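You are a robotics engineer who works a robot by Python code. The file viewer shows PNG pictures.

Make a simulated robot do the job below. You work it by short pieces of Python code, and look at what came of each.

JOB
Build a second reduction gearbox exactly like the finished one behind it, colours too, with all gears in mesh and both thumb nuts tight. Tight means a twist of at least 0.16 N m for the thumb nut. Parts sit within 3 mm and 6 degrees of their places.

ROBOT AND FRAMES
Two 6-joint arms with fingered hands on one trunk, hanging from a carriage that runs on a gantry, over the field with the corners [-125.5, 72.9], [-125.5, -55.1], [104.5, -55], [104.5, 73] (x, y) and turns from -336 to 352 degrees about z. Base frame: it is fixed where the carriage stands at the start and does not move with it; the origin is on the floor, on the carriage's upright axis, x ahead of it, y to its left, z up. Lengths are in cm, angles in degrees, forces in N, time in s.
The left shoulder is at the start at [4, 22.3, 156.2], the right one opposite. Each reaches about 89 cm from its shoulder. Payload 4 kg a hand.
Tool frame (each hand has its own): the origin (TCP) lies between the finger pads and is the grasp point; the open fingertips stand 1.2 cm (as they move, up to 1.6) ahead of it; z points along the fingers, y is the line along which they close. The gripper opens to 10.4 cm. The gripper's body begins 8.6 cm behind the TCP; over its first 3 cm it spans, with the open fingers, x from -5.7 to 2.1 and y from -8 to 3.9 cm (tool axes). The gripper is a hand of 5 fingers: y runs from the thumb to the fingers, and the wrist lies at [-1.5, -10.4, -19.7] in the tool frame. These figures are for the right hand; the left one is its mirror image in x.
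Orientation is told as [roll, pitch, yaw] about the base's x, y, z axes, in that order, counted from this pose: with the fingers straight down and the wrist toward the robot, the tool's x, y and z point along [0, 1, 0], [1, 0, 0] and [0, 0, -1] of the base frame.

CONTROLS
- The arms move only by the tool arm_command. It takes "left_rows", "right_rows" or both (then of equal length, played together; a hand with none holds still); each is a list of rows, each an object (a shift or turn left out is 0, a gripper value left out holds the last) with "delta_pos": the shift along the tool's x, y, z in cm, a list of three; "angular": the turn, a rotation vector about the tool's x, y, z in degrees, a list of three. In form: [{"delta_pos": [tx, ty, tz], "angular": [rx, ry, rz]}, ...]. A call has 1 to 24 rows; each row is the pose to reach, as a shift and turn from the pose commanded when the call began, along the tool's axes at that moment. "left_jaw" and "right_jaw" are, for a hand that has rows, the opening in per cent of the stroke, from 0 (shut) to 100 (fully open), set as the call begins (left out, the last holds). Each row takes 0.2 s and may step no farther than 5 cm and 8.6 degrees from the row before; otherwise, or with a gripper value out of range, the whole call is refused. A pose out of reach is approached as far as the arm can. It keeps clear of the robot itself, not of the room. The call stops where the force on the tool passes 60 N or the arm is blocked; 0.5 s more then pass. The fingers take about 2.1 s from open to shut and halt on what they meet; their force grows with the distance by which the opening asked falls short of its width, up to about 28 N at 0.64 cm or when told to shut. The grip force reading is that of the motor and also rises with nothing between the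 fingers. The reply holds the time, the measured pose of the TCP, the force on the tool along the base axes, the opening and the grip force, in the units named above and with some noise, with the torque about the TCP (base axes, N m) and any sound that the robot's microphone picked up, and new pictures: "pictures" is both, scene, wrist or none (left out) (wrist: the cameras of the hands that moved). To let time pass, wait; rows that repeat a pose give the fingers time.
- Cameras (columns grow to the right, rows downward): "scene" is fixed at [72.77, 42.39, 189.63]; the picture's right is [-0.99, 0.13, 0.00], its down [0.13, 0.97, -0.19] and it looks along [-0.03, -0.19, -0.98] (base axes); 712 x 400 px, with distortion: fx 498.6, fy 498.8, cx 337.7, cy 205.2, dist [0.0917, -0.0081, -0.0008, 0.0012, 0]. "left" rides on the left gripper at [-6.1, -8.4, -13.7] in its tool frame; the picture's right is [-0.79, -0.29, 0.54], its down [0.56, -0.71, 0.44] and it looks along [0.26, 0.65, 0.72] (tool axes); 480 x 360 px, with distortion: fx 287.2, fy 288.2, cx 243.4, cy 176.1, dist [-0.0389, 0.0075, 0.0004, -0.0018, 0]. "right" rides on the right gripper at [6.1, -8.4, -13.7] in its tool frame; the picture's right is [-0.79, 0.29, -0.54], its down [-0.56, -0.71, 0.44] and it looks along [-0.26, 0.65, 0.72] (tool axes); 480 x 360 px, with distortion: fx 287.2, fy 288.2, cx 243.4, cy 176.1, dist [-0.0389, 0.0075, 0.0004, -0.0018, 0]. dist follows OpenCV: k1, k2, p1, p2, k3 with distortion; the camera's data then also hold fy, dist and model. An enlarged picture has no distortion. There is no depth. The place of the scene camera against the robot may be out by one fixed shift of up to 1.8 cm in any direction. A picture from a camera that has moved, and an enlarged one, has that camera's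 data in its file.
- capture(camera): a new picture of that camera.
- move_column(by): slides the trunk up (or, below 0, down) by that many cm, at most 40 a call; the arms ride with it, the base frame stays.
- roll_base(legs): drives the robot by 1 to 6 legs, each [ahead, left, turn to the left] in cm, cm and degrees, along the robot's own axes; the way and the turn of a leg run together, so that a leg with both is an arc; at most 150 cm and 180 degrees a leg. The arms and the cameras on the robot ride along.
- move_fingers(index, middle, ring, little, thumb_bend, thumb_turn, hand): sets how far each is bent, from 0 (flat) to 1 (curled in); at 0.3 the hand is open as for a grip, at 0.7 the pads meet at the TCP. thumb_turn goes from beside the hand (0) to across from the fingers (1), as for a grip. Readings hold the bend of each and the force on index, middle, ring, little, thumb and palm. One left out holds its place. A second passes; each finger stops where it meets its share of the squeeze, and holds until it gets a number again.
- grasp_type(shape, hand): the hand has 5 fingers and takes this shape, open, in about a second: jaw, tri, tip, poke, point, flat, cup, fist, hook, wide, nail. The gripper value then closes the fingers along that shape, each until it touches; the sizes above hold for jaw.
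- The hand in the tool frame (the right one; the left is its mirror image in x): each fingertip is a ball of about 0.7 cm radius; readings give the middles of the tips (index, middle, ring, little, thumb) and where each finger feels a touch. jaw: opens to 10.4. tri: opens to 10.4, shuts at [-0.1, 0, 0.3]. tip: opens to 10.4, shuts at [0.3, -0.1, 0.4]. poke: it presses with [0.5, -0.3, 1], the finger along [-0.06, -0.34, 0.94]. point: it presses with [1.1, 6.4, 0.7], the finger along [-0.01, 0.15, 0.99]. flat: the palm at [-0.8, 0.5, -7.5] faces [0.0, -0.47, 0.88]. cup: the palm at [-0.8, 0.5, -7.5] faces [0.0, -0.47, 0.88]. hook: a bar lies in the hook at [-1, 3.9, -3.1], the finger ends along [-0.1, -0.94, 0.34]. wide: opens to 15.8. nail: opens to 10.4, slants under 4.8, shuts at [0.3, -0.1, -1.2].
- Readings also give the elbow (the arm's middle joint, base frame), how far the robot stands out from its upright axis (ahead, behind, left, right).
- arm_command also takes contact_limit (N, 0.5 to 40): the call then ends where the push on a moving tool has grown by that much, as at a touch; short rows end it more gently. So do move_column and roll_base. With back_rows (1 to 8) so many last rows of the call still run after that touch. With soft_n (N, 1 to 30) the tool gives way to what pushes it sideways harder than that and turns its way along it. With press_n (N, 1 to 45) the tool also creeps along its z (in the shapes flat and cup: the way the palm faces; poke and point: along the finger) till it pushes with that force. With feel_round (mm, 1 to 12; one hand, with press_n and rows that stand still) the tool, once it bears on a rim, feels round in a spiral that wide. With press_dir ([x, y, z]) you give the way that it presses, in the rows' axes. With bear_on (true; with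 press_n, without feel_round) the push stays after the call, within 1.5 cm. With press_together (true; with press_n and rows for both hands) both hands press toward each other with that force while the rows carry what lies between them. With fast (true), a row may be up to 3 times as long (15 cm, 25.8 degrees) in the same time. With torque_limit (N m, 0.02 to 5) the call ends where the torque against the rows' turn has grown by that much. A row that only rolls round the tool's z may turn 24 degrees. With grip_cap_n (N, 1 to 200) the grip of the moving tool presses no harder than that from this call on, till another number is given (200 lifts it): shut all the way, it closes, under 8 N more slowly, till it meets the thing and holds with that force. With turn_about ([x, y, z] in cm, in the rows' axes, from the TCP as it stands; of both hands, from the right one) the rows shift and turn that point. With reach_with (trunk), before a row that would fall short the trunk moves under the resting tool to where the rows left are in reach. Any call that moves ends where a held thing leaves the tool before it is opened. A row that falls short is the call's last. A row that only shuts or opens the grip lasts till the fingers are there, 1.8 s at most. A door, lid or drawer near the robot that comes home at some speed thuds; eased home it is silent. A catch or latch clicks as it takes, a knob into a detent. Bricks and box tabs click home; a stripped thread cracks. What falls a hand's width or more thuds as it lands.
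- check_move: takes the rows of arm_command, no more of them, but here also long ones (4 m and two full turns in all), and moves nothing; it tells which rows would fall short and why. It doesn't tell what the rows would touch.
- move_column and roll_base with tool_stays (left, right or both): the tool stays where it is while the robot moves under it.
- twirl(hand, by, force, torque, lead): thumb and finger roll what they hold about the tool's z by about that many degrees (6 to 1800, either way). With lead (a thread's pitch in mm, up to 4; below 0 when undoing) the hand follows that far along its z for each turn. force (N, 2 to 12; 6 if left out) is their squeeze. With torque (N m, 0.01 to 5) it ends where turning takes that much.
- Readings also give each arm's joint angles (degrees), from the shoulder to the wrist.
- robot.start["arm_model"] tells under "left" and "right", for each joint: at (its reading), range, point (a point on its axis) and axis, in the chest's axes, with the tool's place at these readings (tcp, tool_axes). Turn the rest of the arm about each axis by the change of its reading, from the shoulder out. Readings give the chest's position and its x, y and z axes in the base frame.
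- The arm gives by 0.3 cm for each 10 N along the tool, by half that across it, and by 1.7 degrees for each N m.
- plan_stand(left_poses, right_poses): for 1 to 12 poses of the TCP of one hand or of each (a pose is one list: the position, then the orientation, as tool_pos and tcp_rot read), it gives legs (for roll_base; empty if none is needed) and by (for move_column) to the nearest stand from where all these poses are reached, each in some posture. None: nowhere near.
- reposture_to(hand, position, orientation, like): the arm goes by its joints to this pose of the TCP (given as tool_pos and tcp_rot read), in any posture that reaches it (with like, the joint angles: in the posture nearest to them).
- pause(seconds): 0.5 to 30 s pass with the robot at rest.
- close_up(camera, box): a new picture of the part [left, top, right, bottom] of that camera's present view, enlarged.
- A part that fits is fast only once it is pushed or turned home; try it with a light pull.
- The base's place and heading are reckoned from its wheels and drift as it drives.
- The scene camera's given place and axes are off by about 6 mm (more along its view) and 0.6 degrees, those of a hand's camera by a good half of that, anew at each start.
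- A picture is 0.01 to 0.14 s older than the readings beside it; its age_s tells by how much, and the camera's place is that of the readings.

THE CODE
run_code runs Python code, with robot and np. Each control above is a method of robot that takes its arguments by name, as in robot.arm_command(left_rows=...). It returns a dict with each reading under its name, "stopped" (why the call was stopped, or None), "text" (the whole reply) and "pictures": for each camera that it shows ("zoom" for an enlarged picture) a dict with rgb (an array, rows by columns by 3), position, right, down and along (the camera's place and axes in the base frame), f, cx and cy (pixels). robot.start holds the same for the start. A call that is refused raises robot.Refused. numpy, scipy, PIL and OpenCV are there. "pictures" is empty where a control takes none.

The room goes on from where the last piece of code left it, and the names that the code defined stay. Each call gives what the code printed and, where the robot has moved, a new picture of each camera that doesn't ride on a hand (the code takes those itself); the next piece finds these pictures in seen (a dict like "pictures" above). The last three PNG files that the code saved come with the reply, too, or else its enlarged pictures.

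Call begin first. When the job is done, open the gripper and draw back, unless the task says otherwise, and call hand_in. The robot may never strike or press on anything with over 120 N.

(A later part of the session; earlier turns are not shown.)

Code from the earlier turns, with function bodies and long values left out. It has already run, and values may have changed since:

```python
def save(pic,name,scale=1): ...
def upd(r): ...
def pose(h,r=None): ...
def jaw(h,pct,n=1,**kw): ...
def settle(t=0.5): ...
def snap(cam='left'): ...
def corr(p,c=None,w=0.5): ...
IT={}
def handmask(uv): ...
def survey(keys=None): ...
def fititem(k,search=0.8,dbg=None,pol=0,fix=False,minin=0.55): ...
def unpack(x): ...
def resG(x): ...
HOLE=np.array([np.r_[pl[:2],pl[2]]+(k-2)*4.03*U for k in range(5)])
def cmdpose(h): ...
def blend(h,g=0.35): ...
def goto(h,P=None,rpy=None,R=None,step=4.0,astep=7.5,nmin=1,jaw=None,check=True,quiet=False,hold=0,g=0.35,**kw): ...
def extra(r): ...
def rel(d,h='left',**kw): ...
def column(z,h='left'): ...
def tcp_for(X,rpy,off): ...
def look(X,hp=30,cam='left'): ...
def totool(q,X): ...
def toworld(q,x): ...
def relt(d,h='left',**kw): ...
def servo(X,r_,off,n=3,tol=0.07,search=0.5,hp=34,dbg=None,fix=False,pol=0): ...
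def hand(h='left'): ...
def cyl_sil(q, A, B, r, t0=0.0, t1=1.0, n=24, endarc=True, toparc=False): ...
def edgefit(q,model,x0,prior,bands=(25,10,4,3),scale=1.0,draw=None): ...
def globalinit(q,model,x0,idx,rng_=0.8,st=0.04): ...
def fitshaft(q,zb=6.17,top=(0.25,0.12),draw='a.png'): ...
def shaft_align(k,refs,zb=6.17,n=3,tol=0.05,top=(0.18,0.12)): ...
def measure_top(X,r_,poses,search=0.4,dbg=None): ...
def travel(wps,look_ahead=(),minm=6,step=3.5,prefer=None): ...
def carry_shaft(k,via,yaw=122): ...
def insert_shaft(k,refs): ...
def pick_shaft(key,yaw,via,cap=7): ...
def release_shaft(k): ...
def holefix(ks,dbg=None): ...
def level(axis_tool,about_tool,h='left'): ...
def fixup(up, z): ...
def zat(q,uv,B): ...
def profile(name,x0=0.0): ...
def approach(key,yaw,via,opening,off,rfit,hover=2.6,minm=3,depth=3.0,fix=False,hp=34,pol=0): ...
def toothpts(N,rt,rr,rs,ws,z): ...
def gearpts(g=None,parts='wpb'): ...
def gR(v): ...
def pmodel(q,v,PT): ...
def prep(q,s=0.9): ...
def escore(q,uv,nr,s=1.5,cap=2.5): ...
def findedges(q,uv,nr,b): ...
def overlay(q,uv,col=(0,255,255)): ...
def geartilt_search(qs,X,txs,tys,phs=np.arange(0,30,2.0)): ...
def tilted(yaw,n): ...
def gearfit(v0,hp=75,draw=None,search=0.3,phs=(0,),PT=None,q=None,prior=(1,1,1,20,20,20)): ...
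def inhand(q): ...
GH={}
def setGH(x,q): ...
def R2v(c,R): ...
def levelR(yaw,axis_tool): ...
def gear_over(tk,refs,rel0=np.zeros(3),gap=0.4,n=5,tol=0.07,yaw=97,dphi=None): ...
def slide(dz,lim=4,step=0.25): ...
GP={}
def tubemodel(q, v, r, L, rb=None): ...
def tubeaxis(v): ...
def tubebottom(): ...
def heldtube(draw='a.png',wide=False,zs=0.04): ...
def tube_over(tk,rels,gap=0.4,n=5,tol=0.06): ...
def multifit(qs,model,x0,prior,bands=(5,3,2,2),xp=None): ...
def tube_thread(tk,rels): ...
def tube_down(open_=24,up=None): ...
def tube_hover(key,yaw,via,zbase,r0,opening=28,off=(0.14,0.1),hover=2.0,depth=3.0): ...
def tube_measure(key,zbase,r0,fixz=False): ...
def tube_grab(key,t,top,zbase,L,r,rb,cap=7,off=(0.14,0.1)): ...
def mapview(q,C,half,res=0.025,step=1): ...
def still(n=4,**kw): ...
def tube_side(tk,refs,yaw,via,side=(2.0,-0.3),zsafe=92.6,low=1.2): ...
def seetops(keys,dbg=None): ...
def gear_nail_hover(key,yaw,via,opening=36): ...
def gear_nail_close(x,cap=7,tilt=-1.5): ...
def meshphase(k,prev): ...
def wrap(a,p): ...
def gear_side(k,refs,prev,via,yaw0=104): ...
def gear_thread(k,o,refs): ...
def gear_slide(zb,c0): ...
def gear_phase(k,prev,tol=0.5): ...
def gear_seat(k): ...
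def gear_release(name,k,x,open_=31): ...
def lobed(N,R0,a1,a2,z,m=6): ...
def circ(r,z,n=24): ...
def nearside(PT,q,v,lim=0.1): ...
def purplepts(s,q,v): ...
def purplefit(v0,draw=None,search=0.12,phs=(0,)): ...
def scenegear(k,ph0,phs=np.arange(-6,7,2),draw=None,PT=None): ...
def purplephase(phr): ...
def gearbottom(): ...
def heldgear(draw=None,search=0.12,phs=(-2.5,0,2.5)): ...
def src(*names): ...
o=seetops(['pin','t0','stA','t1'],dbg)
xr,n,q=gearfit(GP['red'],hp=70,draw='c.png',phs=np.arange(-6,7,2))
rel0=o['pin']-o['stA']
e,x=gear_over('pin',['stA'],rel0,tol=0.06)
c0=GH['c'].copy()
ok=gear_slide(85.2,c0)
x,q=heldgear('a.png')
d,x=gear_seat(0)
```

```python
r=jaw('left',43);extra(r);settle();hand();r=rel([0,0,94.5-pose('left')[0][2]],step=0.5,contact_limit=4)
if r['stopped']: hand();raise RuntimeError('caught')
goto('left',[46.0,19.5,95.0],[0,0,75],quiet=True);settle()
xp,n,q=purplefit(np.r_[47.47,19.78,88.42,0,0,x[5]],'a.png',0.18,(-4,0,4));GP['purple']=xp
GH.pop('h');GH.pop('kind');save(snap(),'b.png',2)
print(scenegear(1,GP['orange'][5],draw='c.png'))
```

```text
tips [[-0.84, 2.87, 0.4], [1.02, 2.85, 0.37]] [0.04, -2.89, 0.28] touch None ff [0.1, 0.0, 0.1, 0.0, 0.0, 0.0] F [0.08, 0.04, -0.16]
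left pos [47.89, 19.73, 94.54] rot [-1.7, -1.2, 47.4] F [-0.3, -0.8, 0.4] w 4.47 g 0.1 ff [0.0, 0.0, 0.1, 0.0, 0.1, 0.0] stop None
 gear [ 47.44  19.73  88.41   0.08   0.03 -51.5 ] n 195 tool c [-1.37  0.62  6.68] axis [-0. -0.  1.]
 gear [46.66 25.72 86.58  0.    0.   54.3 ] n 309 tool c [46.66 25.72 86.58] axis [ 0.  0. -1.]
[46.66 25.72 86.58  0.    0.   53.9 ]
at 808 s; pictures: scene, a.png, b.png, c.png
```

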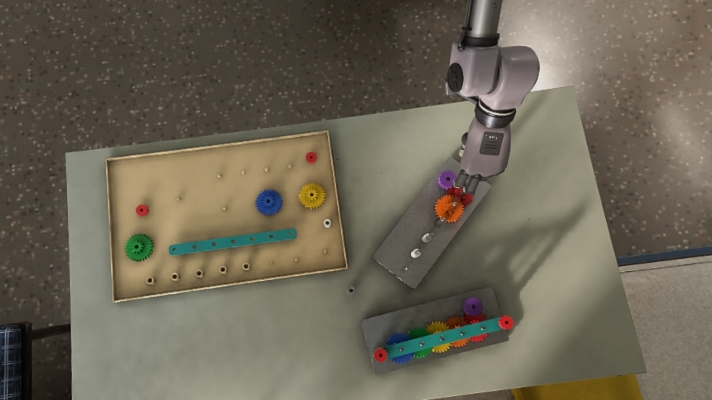

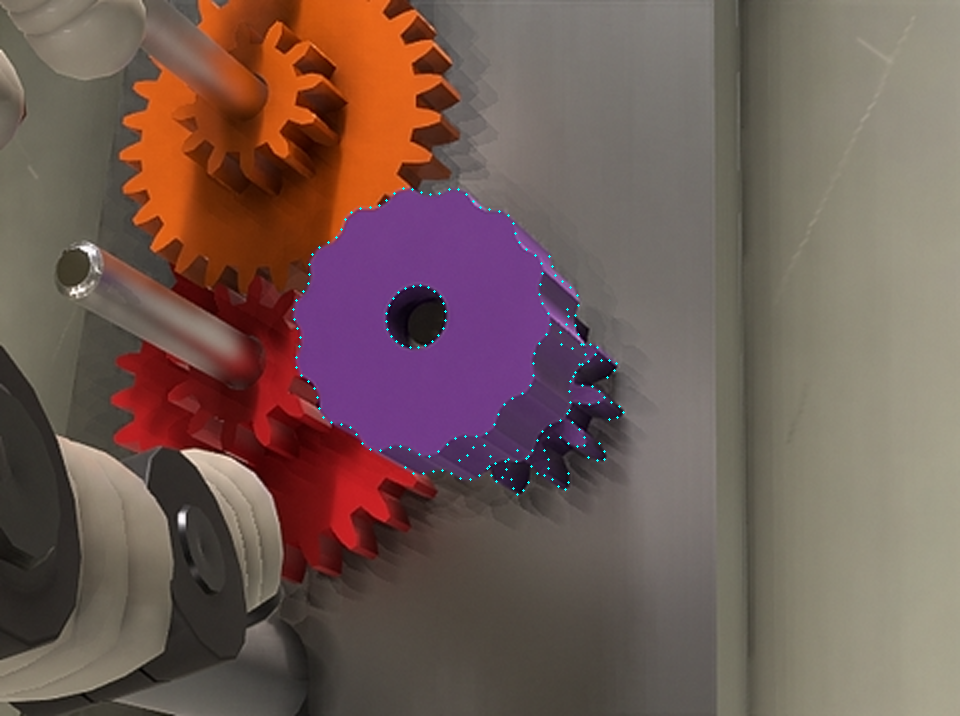

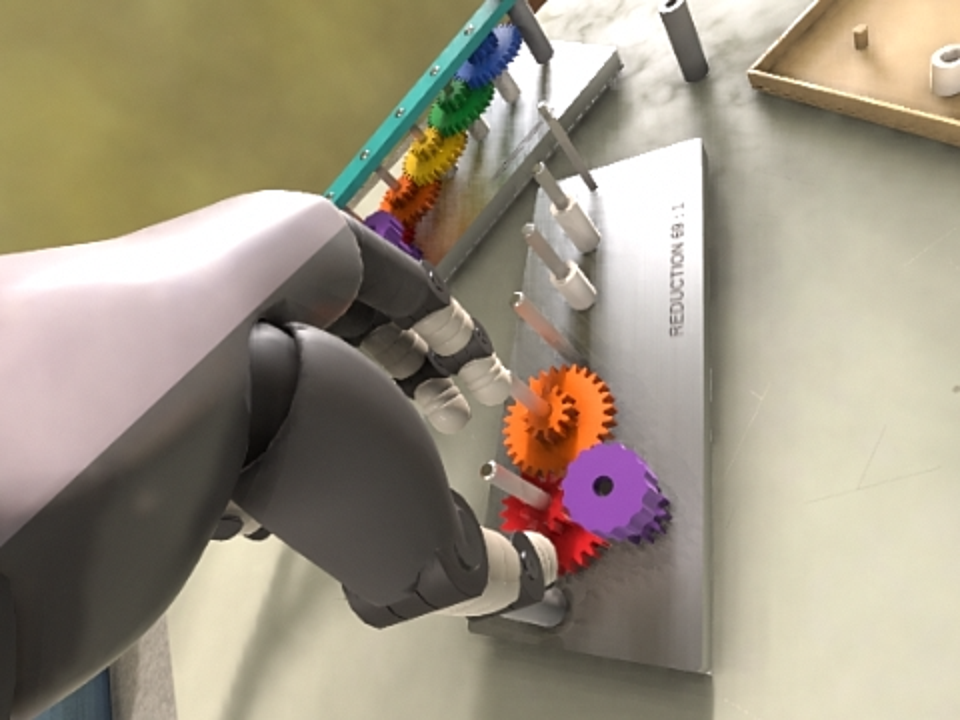

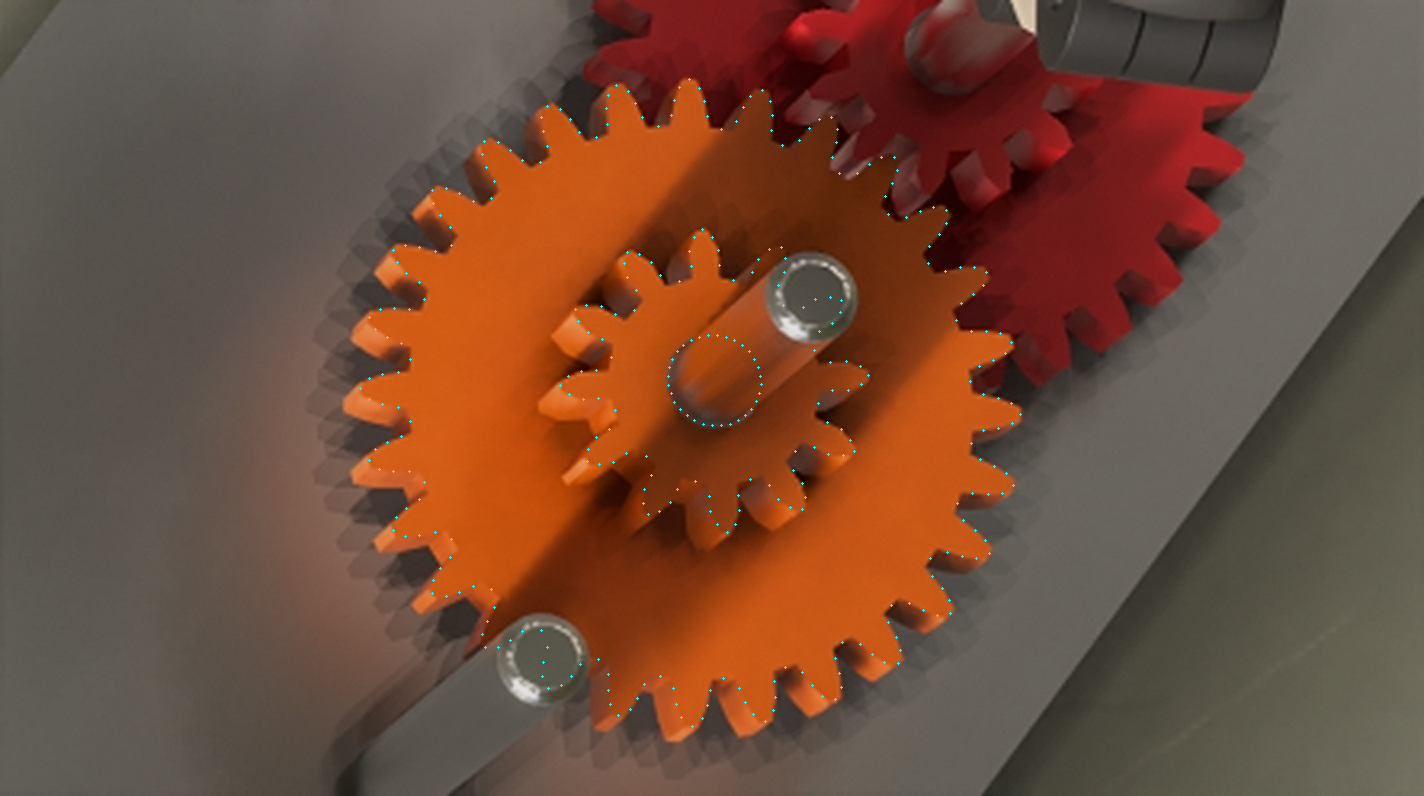

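```python
GP['orange'][5]=54.3
xp,t=tube_hover('spB',92,[([60,20,95],[0,0,90]),([73.6,24.7,92],[0,0,92])],82.24,0.795,opening=26,depth=2.3)
print(xp,t);save(snap(),'b.png',2)
```

```text
trunk 154 margin 19.5
left pos [73.88, 24.84, 86.22] rot [-0.2, -0.3, 92.2] F [-0.7, 0.5, 0.0] w 2.79 g 0.0 ff [0.1, 0.0, 0.0, 0.0, 0.0, 0.0] stop None
 tube [73.69 24.85 84.05  0.82] L 1.81 56 tool [ 0.38 -0.11  2.02]
 tube [73.74 24.77 84.02  0.8 ] L 1.78 81 tool [0.08 0.13 2.01]
[73.74 24.77 84.02  0.8 ] [0.08 0.13 2.01]
at 817 s; pictures: scene, b.png
```

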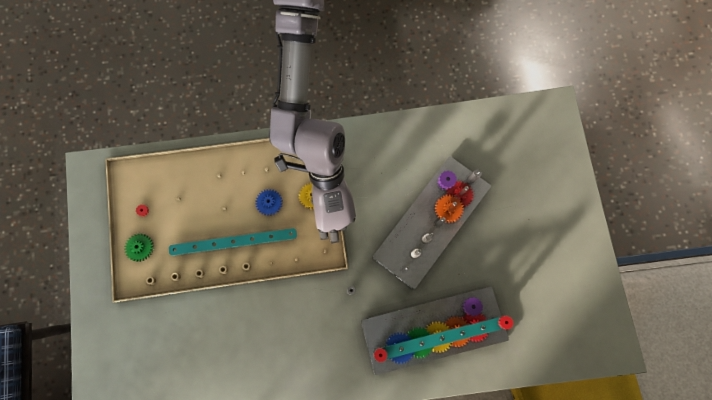

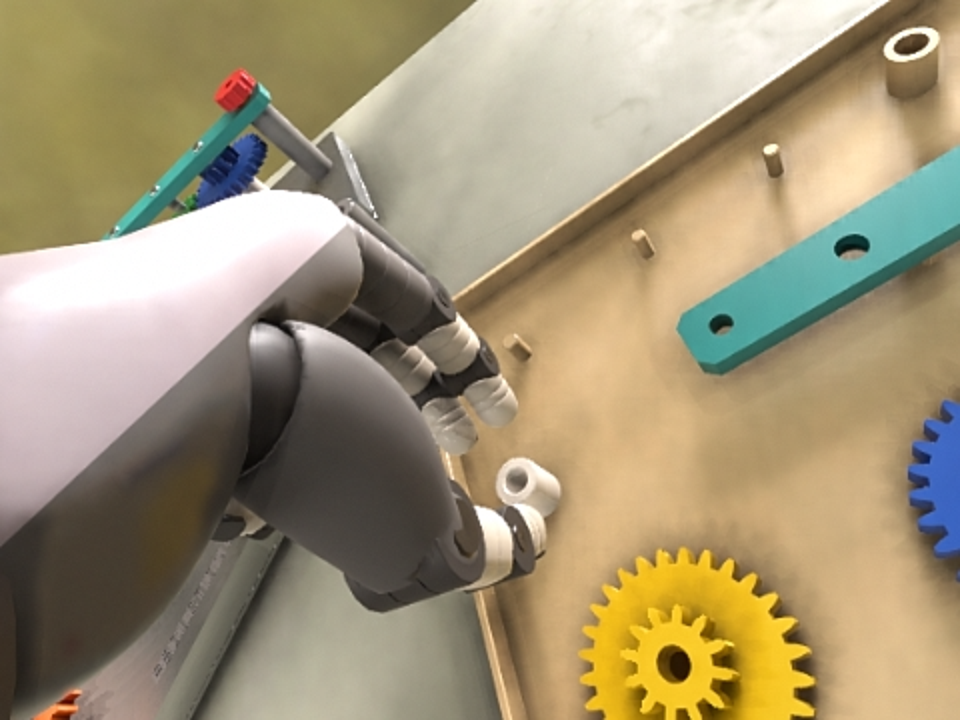

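```python
tube_grab('spB',t,-0.28,82.24,1.8,0.795,0.48);save(snap(),'b.png',2)
```

```text
left pos [73.48, 24.47, 83.74] rot [-0.2, -0.3, 92.2] F [-0.2, -0.6, -0.4] w 2.79 g 0.1 ff [0.1, 0.0, 0.1, 0.0, 0.1, 0.1] stop None
 tube [73.51 24.77 84.02  0.8 ] L 1.78 96 tool [-0.01  0.21 -0.25]
 tube [73.58 24.82 84.02  0.8 ] L 1.78 95 tool [ 0.13  0.17 -0.21]
tips [[-0.58, 0.89, 0.4], [0.94, 0.88, 0.35]] [-0.01, -1.52, 0.33] touch [[-0.27, 0.53, 0.43], [0.61, 0.48, 0.41], None, None, [0.08, -0.92, 0.38]] ff [3.1, 3.1, 0.0, 0.1, 5.7, 0.0] F [-0.07, 0.02, 0.43]
top z -0.21977987042901082
tips [[-0.59, 0.82, 0.35], [0.94, 0.88, 0.35]] [0.03, -1.46, 0.2] touch [[-0.38, 0.4, 0.37], [0.61, 0.47, 0.47], None, None, [0.12, -0.94, 0.32]] ff [3.2, 3.1, 0.0, 0.1, 5.8, 0.0] F [0.24, -0.08, 0.23]
tips [[-0.59, 0.82, 0.35], [0.94, 0.88, 0.35]] [0.03, -1.46, 0.2] touch [[-0.31, 0.55, 0.42], [0.63, 0.46, 0.36], None, None, [0.1, -0.93, 0.29]] ff [3.3, 3.2, 0.0, 0.0, 5.9, 0.0] F [-0.25, 0.09, 0.28]
 tube [ 0.16 -0.16 -0.22 -0.08 -2.19] bottom [ 0.16 -0.23  1.58] n 71
at 826 s; pictures: scene, a.png, b.png
```

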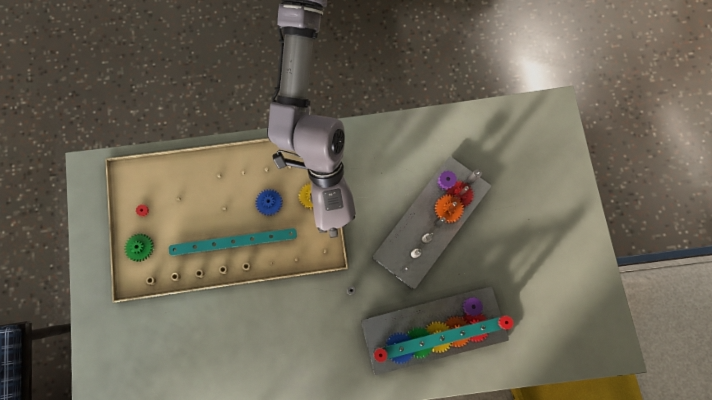

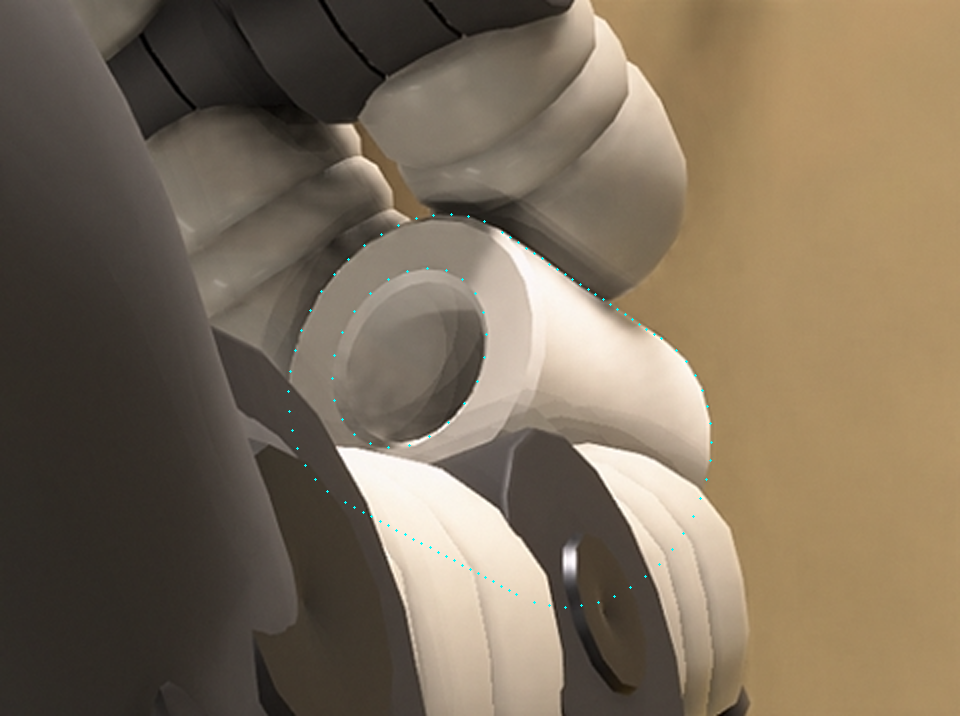

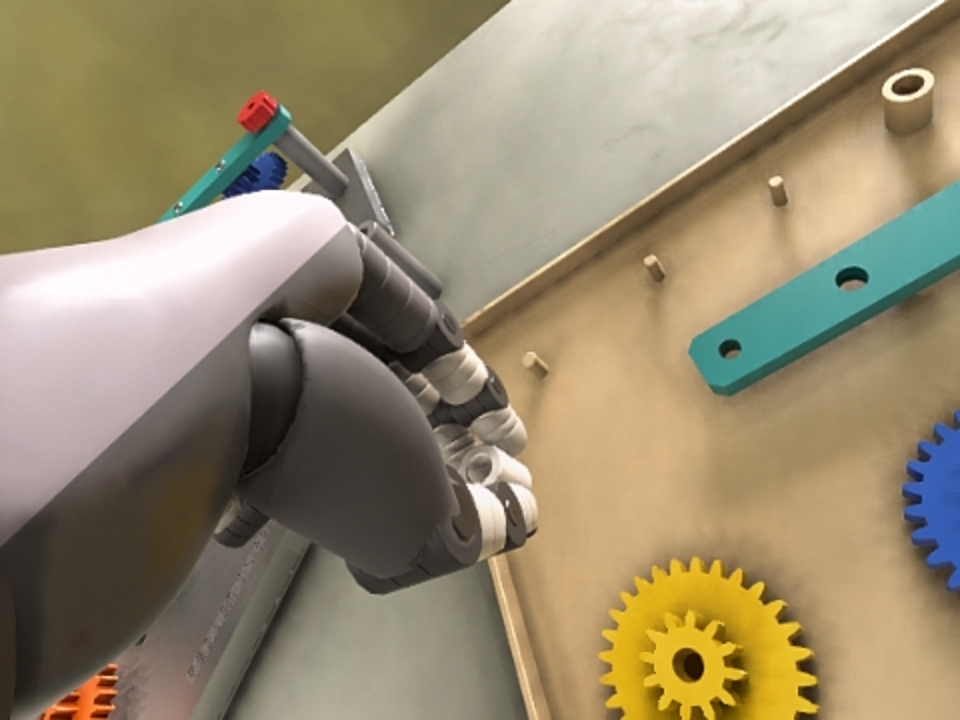

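```python
rel([0,0,94.4-pose('left')[0][2]],step=1.5,quiet=True)
rels=tube_side('t2',['t3','t4'],98,[([62,26],[0,0,96])]);print(rels)
```

```text
trunk 148 margin 24.6
left pos [48.7, 28.01, 93.07] rot [-0.1, -2.1, 97.9] F [0.1, 0.0, -0.3] w 0.97 g 6.5 ff [3.4, 3.6, 0.0, 0.0, 5.6, 0.0] stop None
tips [[-0.59, 0.82, 0.35], [1.04, 0.83, 0.43]] [-0.1, -1.51, 0.19] touch [[-0.26, 0.56, 0.4], [0.62, 0.46, 0.33], None, None, [0.1, -0.88, 0.33]] ff [3.4, 3.7, 0.0, 0.0, 5.7, 0.0] F [0.38, 0.38, -0.02]
 tops {'t2': [0.06, 0.06], 't3': [0.03, 0.02], 't4': [0.03, -0.01]}
 tube [ 0.15 -0.16 -0.22 -0.39 -3.16] bottom [ 0.14 -0.25  1.58] n 73
{'t3': array([0.02, 0.04, 0.  ]), 't4': array([0.03, 0.07, 0.  ])}
at 833 s; pictures: scene, c.png, a.png
```

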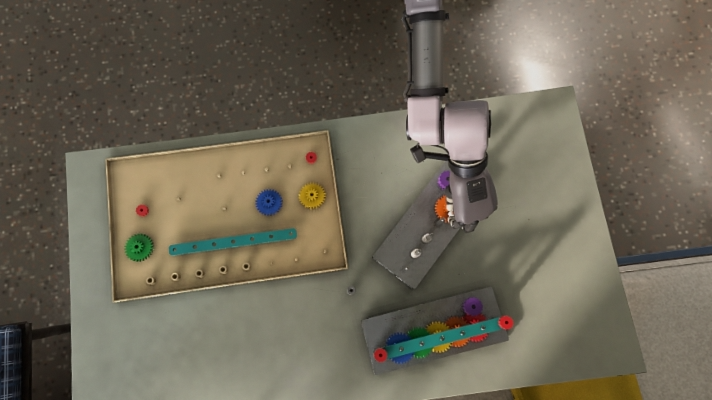

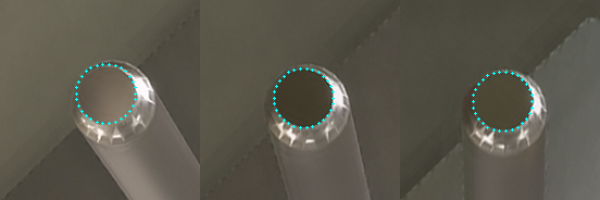

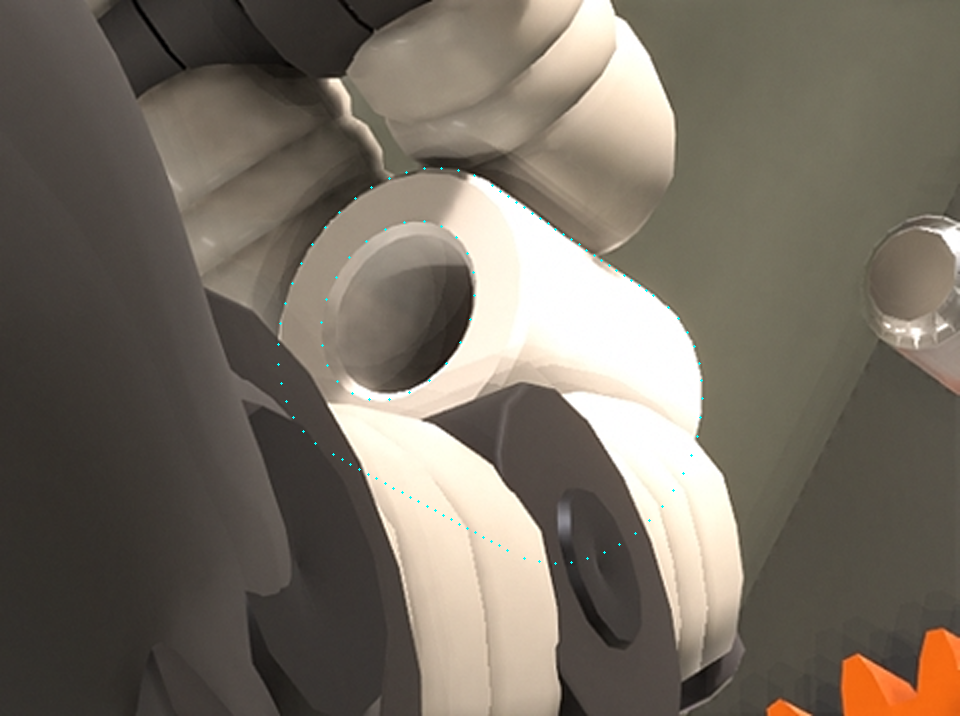

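```python
ok=tube_thread('t2',rels);print(ok)
```

```text
tube [ 0.15 -0.15 -0.22 -0.24 -3.25] bottom [ 0.14 -0.26  1.58] n 75
 tops {'t3': [0.03, 0.02], 't4': [0.02, -0.01]}
 err [ 1.76  0.53 -0.5 ] tilt 1.1
 tube [ 0.16 -0.2  -0.22  1.54  0.45] bottom [ 0.2  -0.19  1.58] n 67
 tops {'t3': [0.02, -0.12], 't4': [0.01, -0.14]}
 err [ 0.2   0.05 -0.22] tilt 3.0
 tube [ 0.16 -0.14 -0.22  0.67 -0.56] bottom [ 0.18 -0.16  1.58] n 72
 tops {'t3': [-0.02, -0.01], 't4': [-0.01, -0.03]}
 err [-0.03  0.02 -0.14] tilt 1.1
left pos [50.63, 28.52, 91.28] rot [-1.1, 0.6, 98.0] F [0.3, -0.5, -0.4] w 0.98 g 6.8 ff [3.4, 3.9, 0.1, 0.0, 5.7, 0.1] stop None
tips [[-0.57, 0.9, 0.41], [0.98, 0.91, 0.31]] [0.0, -1.46, 0.22] touch [[-0.36, 0.49, 0.42], [0.65, 0.61, 0.36], None, None, [0.07, -0.92, 0.18]] ff [3.8, 3.7, 0.0, 0.1, 5.8, 0.1] F [0.02, -0.27, -0.22]
 tube [ 0.16 -0.07 -0.22  1.28 -2.52] bottom [ 0.2  -0.15  1.58] n 71
depth [ 0.11  0.05 -0.84]
True
at 841 s; pictures: scene, a.png, b.png
```

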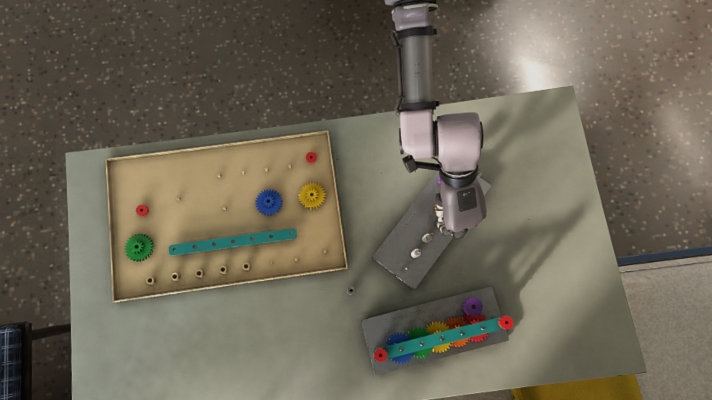

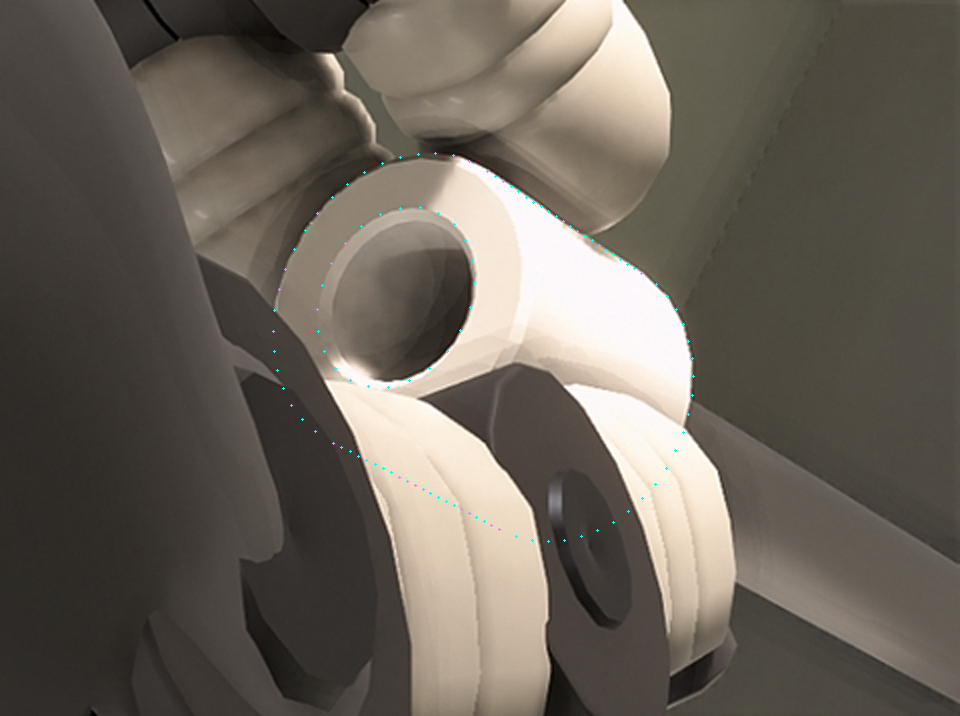

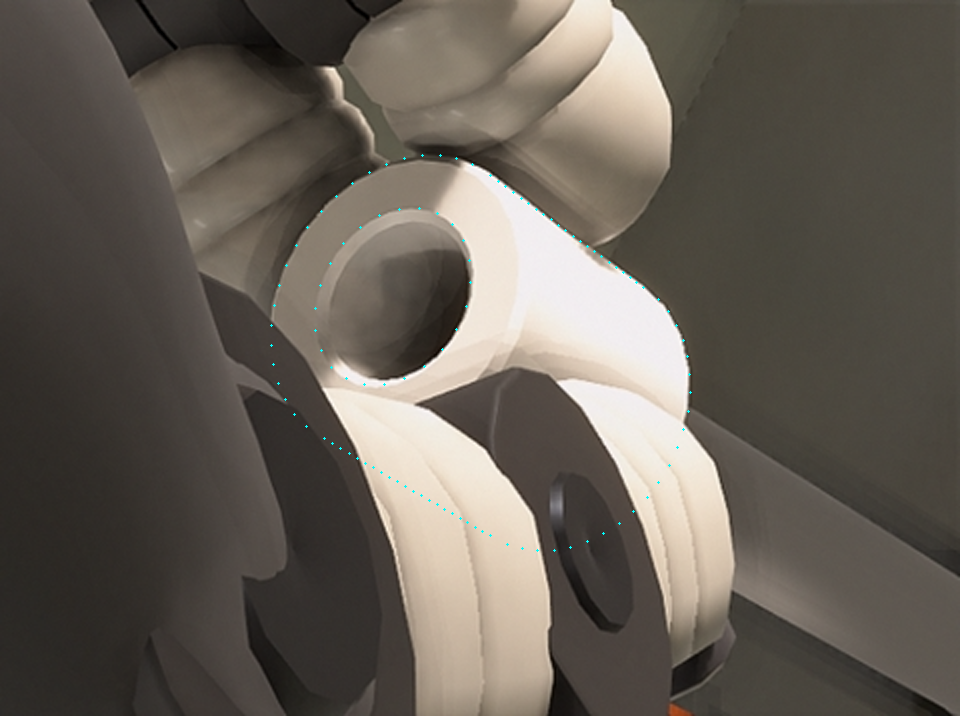

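```python
r=slide(pose('left')[0][2]-87.3,lim=3.5);print(toworld(corr(snap()),tubebottom()));save(snap(),'a.png',2)
r=jaw('left',22);extra(r);settle();hand();r=rel([0,0,94.5-pose('left')[0][2]],step=0.8,contact_limit=5);settle()
goto('left',[49,24,95],[0,0,100],quiet=True);settle();save(look(np.r_[HOLE[2][:2],86],110),'b.png',1)
```

```text
left pos [50.57, 28.6, 87.3] rot [-1.2, 0.6, 98.0] F [0.3, -0.1, -0.4] w 1.04 g 7.1 ff [3.7, 3.7, 0.0, 0.0, 5.9, 0.0] stop None
tips [[-0.57, 0.9, 0.41], [0.98, 0.91, 0.31]] [0.0, -1.46, 0.22] touch [[-0.27, 0.46, 0.44], [0.57, 0.56, 0.29], None, None, [0.09, -0.92, 0.16]] ff [3.7, 3.8, 0.0, 0.0, 5.8, 0.0] F [-0.32, -0.2, -0.07]
[50.45 28.41 85.72]
tips [[-0.7, 1.83, 0.38], [1.02, 1.81, 0.32]] [0.0, -2.07, 0.25] touch None ff [0.0, 0.1, 0.0, 0.1, 0.0, 0.0] F [0.08, -0.13, 0.11]
left pos [50.72, 28.58, 94.62] rot [-1.1, 0.6, 98.0] F [0.0, 0.2, 0.0] w 2.51 g 0.0 ff [0.0, 0.0, 0.0, 0.0, 0.0, 0.1] stop None
at 852 s; pictures: scene, a.png, b.png
```

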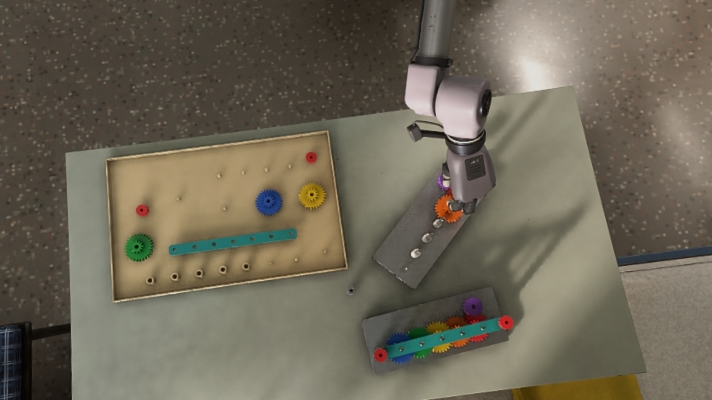

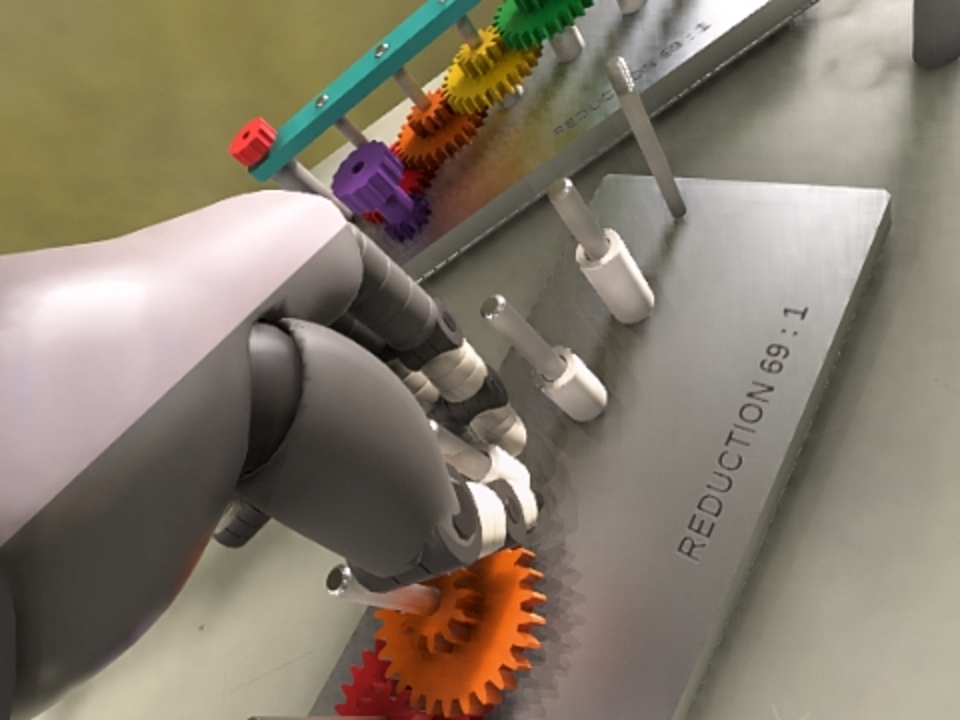

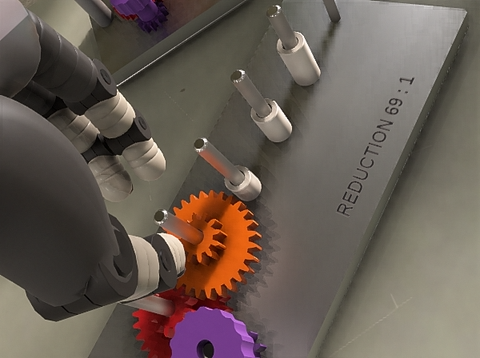

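```python
travel([([64,19,95],[0,0,92])],[([76.1,18.2,83],[0,0,85])])
upd(robot.grasp_type(shape='nail',hand='left'))
x=gear_nail_hover('yellow',85,[([76,18.2,92],[0,0,85])]);save(snap(),'b.png',2)
```

```text
left pos [64.19, 18.81, 95.12] rot [0.1, -0.1, 92.1] F [-0.3, -0.1, 0.4] w 2.51 g 0.0 ff [0.0, 0.0, 0.0, 0.1, 0.0, 0.0] stop None
left pos [75.37, 18.38, 85.25] rot [0.0, -0.2, 85.0] F [-0.7, 0.0, -1.0] w 3.66 g 0.1 ff [0.1, 0.1, 0.1, 0.0, 0.1, 0.1] stop None
 gear [76.05 18.25 84.02 -0.62 -0.39  0.08] n 314 tool c [-0.6  -0.13  1.21] axis [-0.01 -0.02  1.  ]
 gear [76.1  18.25 84.05 -0.53 -0.4  -0.06] n 301 tool c [-0.34 -0.13  1.15] axis [-0.01 -0.01  1.  ]
 gear [76.11 18.23 83.99 -0.13 -0.23 -0.02] n 267 tool c [-0.18 -0.11 -0.97] axis [-0.   -0.01  1.  ]
 gear [76.07 18.25 84.05 -0.31 -0.26  0.01] n 274 tool c [-0.44 -0.04 -1.  ] axis [-0.01 -0.01  1.  ]
tips [[-0.76, 2.47, -1.26], [0.97, -0.37, -4.73]] [-0.13, -2.78, -1.3] touch [[-1.26, 2.13, -0.52], None, None, None, [-0.54, -2.14, -0.47]] ff [1.5, 0.0, 0.1, 0.0, 0.9, 0.0] F [-0.1, -0.45, 1.5]
 gear [76.15 18.21 84.03 -0.28 -0.22  0.02] n 264 tool c [-0.47 -0.1  -1.32] axis [-0.   -0.01  1.  ]
at 865 s; pictures: scene, a.png, b.png
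```

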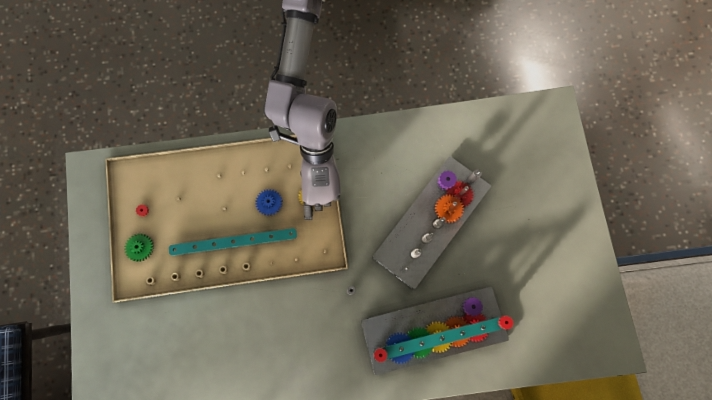

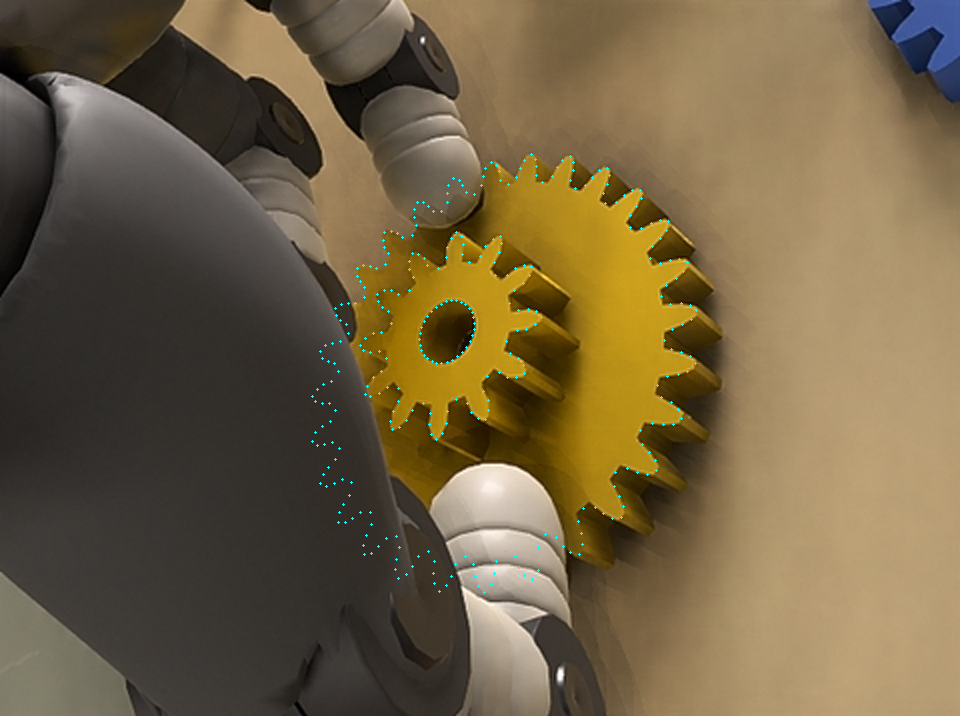

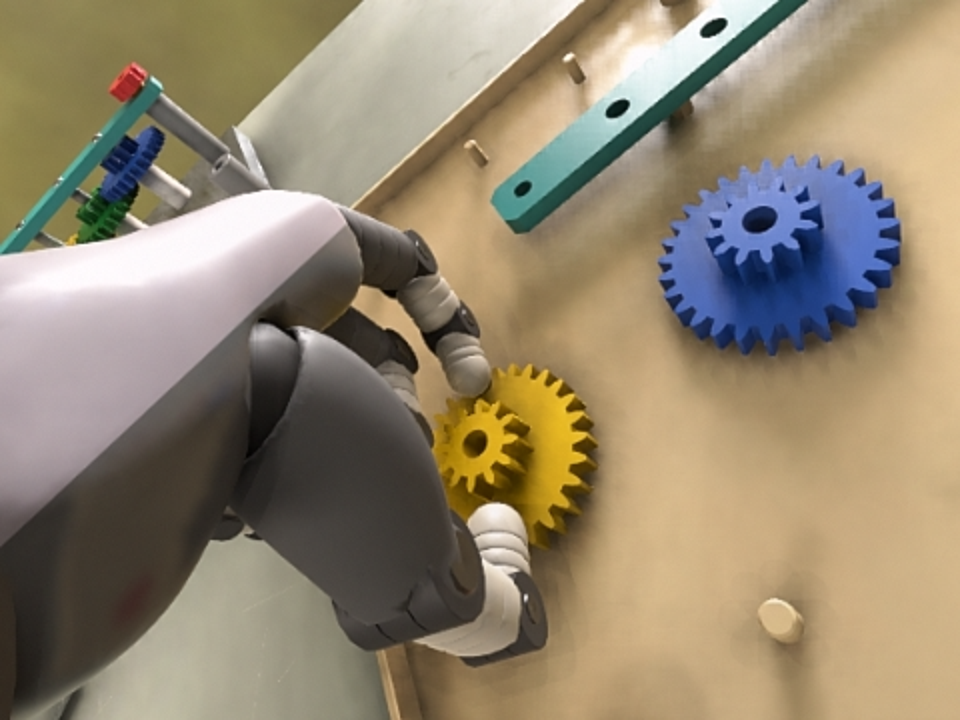

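```python
x,q=gear_nail_close(x)
```

```text
tips [[-0.76, 2.47, -1.26], [0.97, -0.37, -4.73]] [0.03, -2.61, -1.37] touch [[-1.2, 2.02, -0.46], None, None, None, [-0.3, -2.41, -0.59]] ff [0.7, 0.0, 0.1, 0.1, 3.9, 0.0] F [0.04, -0.45, 4.21]
tips [[-0.78, 1.8, -1.19], [1.03, -0.32, -5.89]] [0.0, -1.86, -1.37] touch [[-0.71, 1.48, -0.99], None, None, None, [-0.2, -1.6, -1.0]] ff [6.7, 0.0, 0.0, 0.0, 10.3, 0.0] F [0.31, -1.36, 5.19]
left pos [75.64, 18.4, 82.61] rot [-0.1, -1.4, 85.0] F [0.31, -1.36, 5.19] w 2.4 g 7.1 ff [6.7, 0.0, 0.0, 0.0, 10.3, 0.0] stop None
 gear [76.12 18.3  83.98 -0.1  -0.17 -1.28] n 253 tool c [-0.45 -0.02 -1.39] axis [-0.   -0.03  1.  ]
left pos [75.71, 18.37, 82.99] rot [0.0, -1.4, 85.0] F [-0.1, -0.3, 0.4] w 2.33 g 6.6 ff [5.7, 0.0, 0.0, 0.0, 5.8, 0.0] stop None
tips [[-0.78, 1.8, -1.19], [1.03, -0.32, -5.89]] [0.0, -1.86, -1.37] touch [[-0.64, 1.46, -1.05], None, None, None, [-0.08, -1.33, -1.29]] ff [5.8, 0.1, 0.0, 0.0, 5.8, 0.0] F [0.08, -0.1, -0.12]
 gear [76.18 18.3  84.33  0.82  0.58 -2.11] n 268 tool c [-0.44 -0.03 -1.35] axis [ 0.01 -0.01  1.  ]
at 872 s; pictures: scene, b.png, a.png
```

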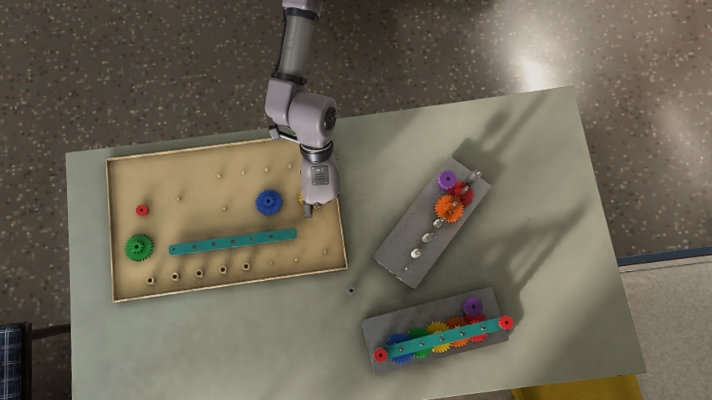

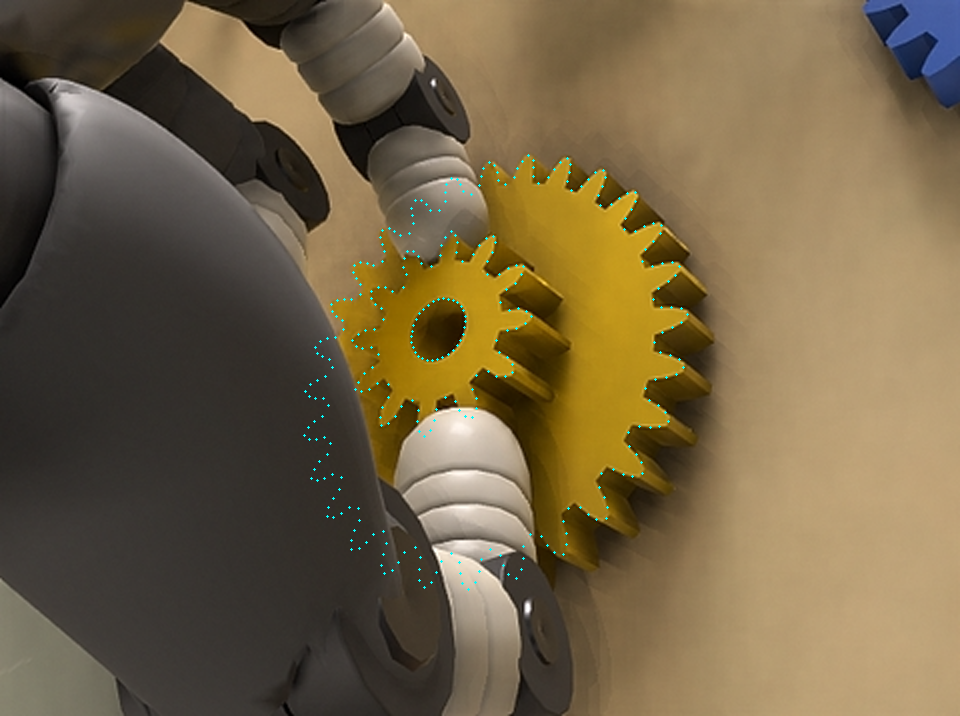

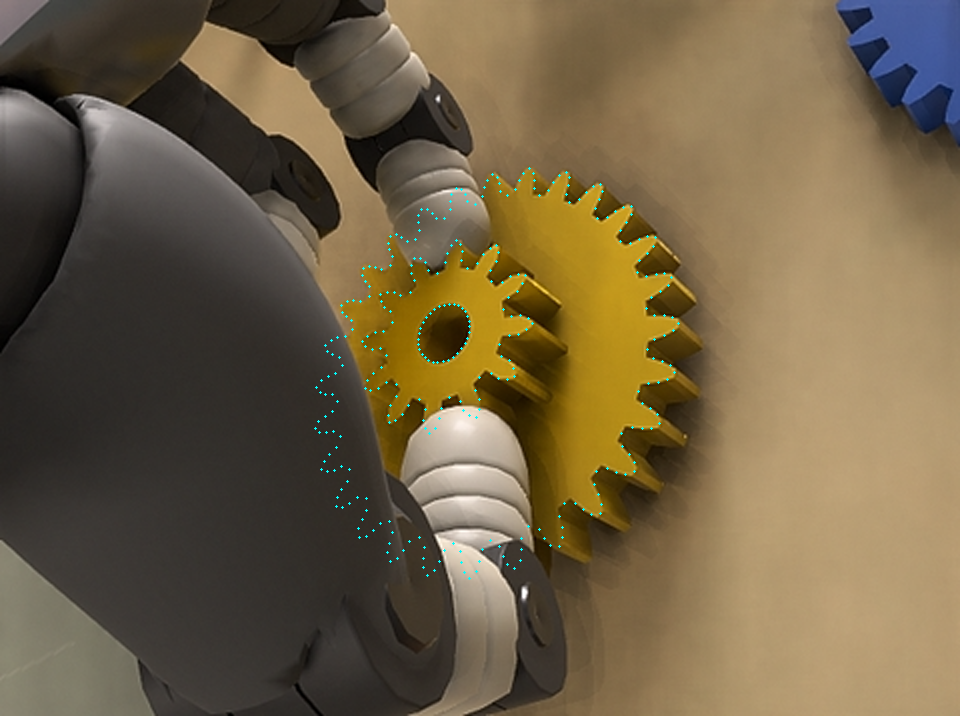

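```python
rel([0,0,1.2],step=0.4,quiet=True);settle(1);hand();x,q=heldgear()
assert abs(GH['c'][2]+1.35)<0.15
rel([0,0,8.5],step=1.2);settle();hand();x,q=heldgear()
o=gear_side(2,['t3','t4'],GP['orange'],[([62,23],[0,0,96])]);print(o)
```

```text
tips [[-0.78, 1.8, -1.19], [1.03, -0.32, -5.89]] [-0.14, -1.79, -1.35] touch [[-0.54, 1.45, -1.12], None, None, None, [-0.17, -1.32, -1.24]] ff [6.2, 0.0, 0.0, 0.0, 6.5, 0.0] F [0.13, 0.16, -0.16]
 gear [76.18 18.38 85.62  0.42  0.62 -0.7 ] n 261 tool c [-0.48 -0.01 -1.37] axis [ 0.01 -0.02  1.  ]
left pos [75.6, 18.46, 92.66] rot [0.0, -1.4, 85.0] F [0.3, -1.0, -0.5] w 2.34 g 7.3 ff [6.1, 0.0, 0.0, 0.0, 6.5, 0.1] stop None
tips [[-0.78, 1.8, -1.19], [1.03, -0.32, -5.89]] [-0.14, -1.79, -1.35] touch [[-0.55, 1.4, -1.16], None, None, None, [-0.12, -1.24, -1.24]] ff [6.2, 0.0, 0.0, 0.0, 6.6, 0.1] F [-0.11, 0.01, -0.07]
 gear [76.1  18.39 94.03  0.58  0.86 -0.64] n 267 tool c [-0.48 -0.01 -1.36] axis [ 0.02 -0.02  1.  ]
yaw 106.32955673201738
left pos [46.43, 26.25, 92.3] rot [-1.1, -0.7, 106.4] F [-0.3, -0.4, -0.8] w 2.3 g 7.7 ff [5.1, 0.1, 0.0, 0.0, 5.6, 0.0] stop None
tips [[-0.78, 1.8, -1.19], [1.03, -0.32, -5.89]] [-0.02, -1.88, -1.34] touch [[-0.71, 1.41, -1.22], None, None, None, [-0.08, -1.32, -1.17]] ff [5.2, 0.1, 0.0, 0.0, 5.7, 0.0] F [0.08, 0.15, -0.31]
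 gear [46.81 26.38 93.7  -1.56 -0.06 18.97] n 245 tool c [-0.44  0.04 -1.35] axis [ 0.02 -0.04  1.  ]
 tops {'t2': [-0.04, -0.03], 't3': [-0.06, -0.04], 't4': [-0.05, -0.04]}
{'t2': array([-0.04, -0.03,  0.  ]), 't3': array([-0.06, -0.04,  0.  ]), 't4': array([-0.05, -0.04,  0.  ])}
at 882 s; pictures: scene, a.png, c.png
```

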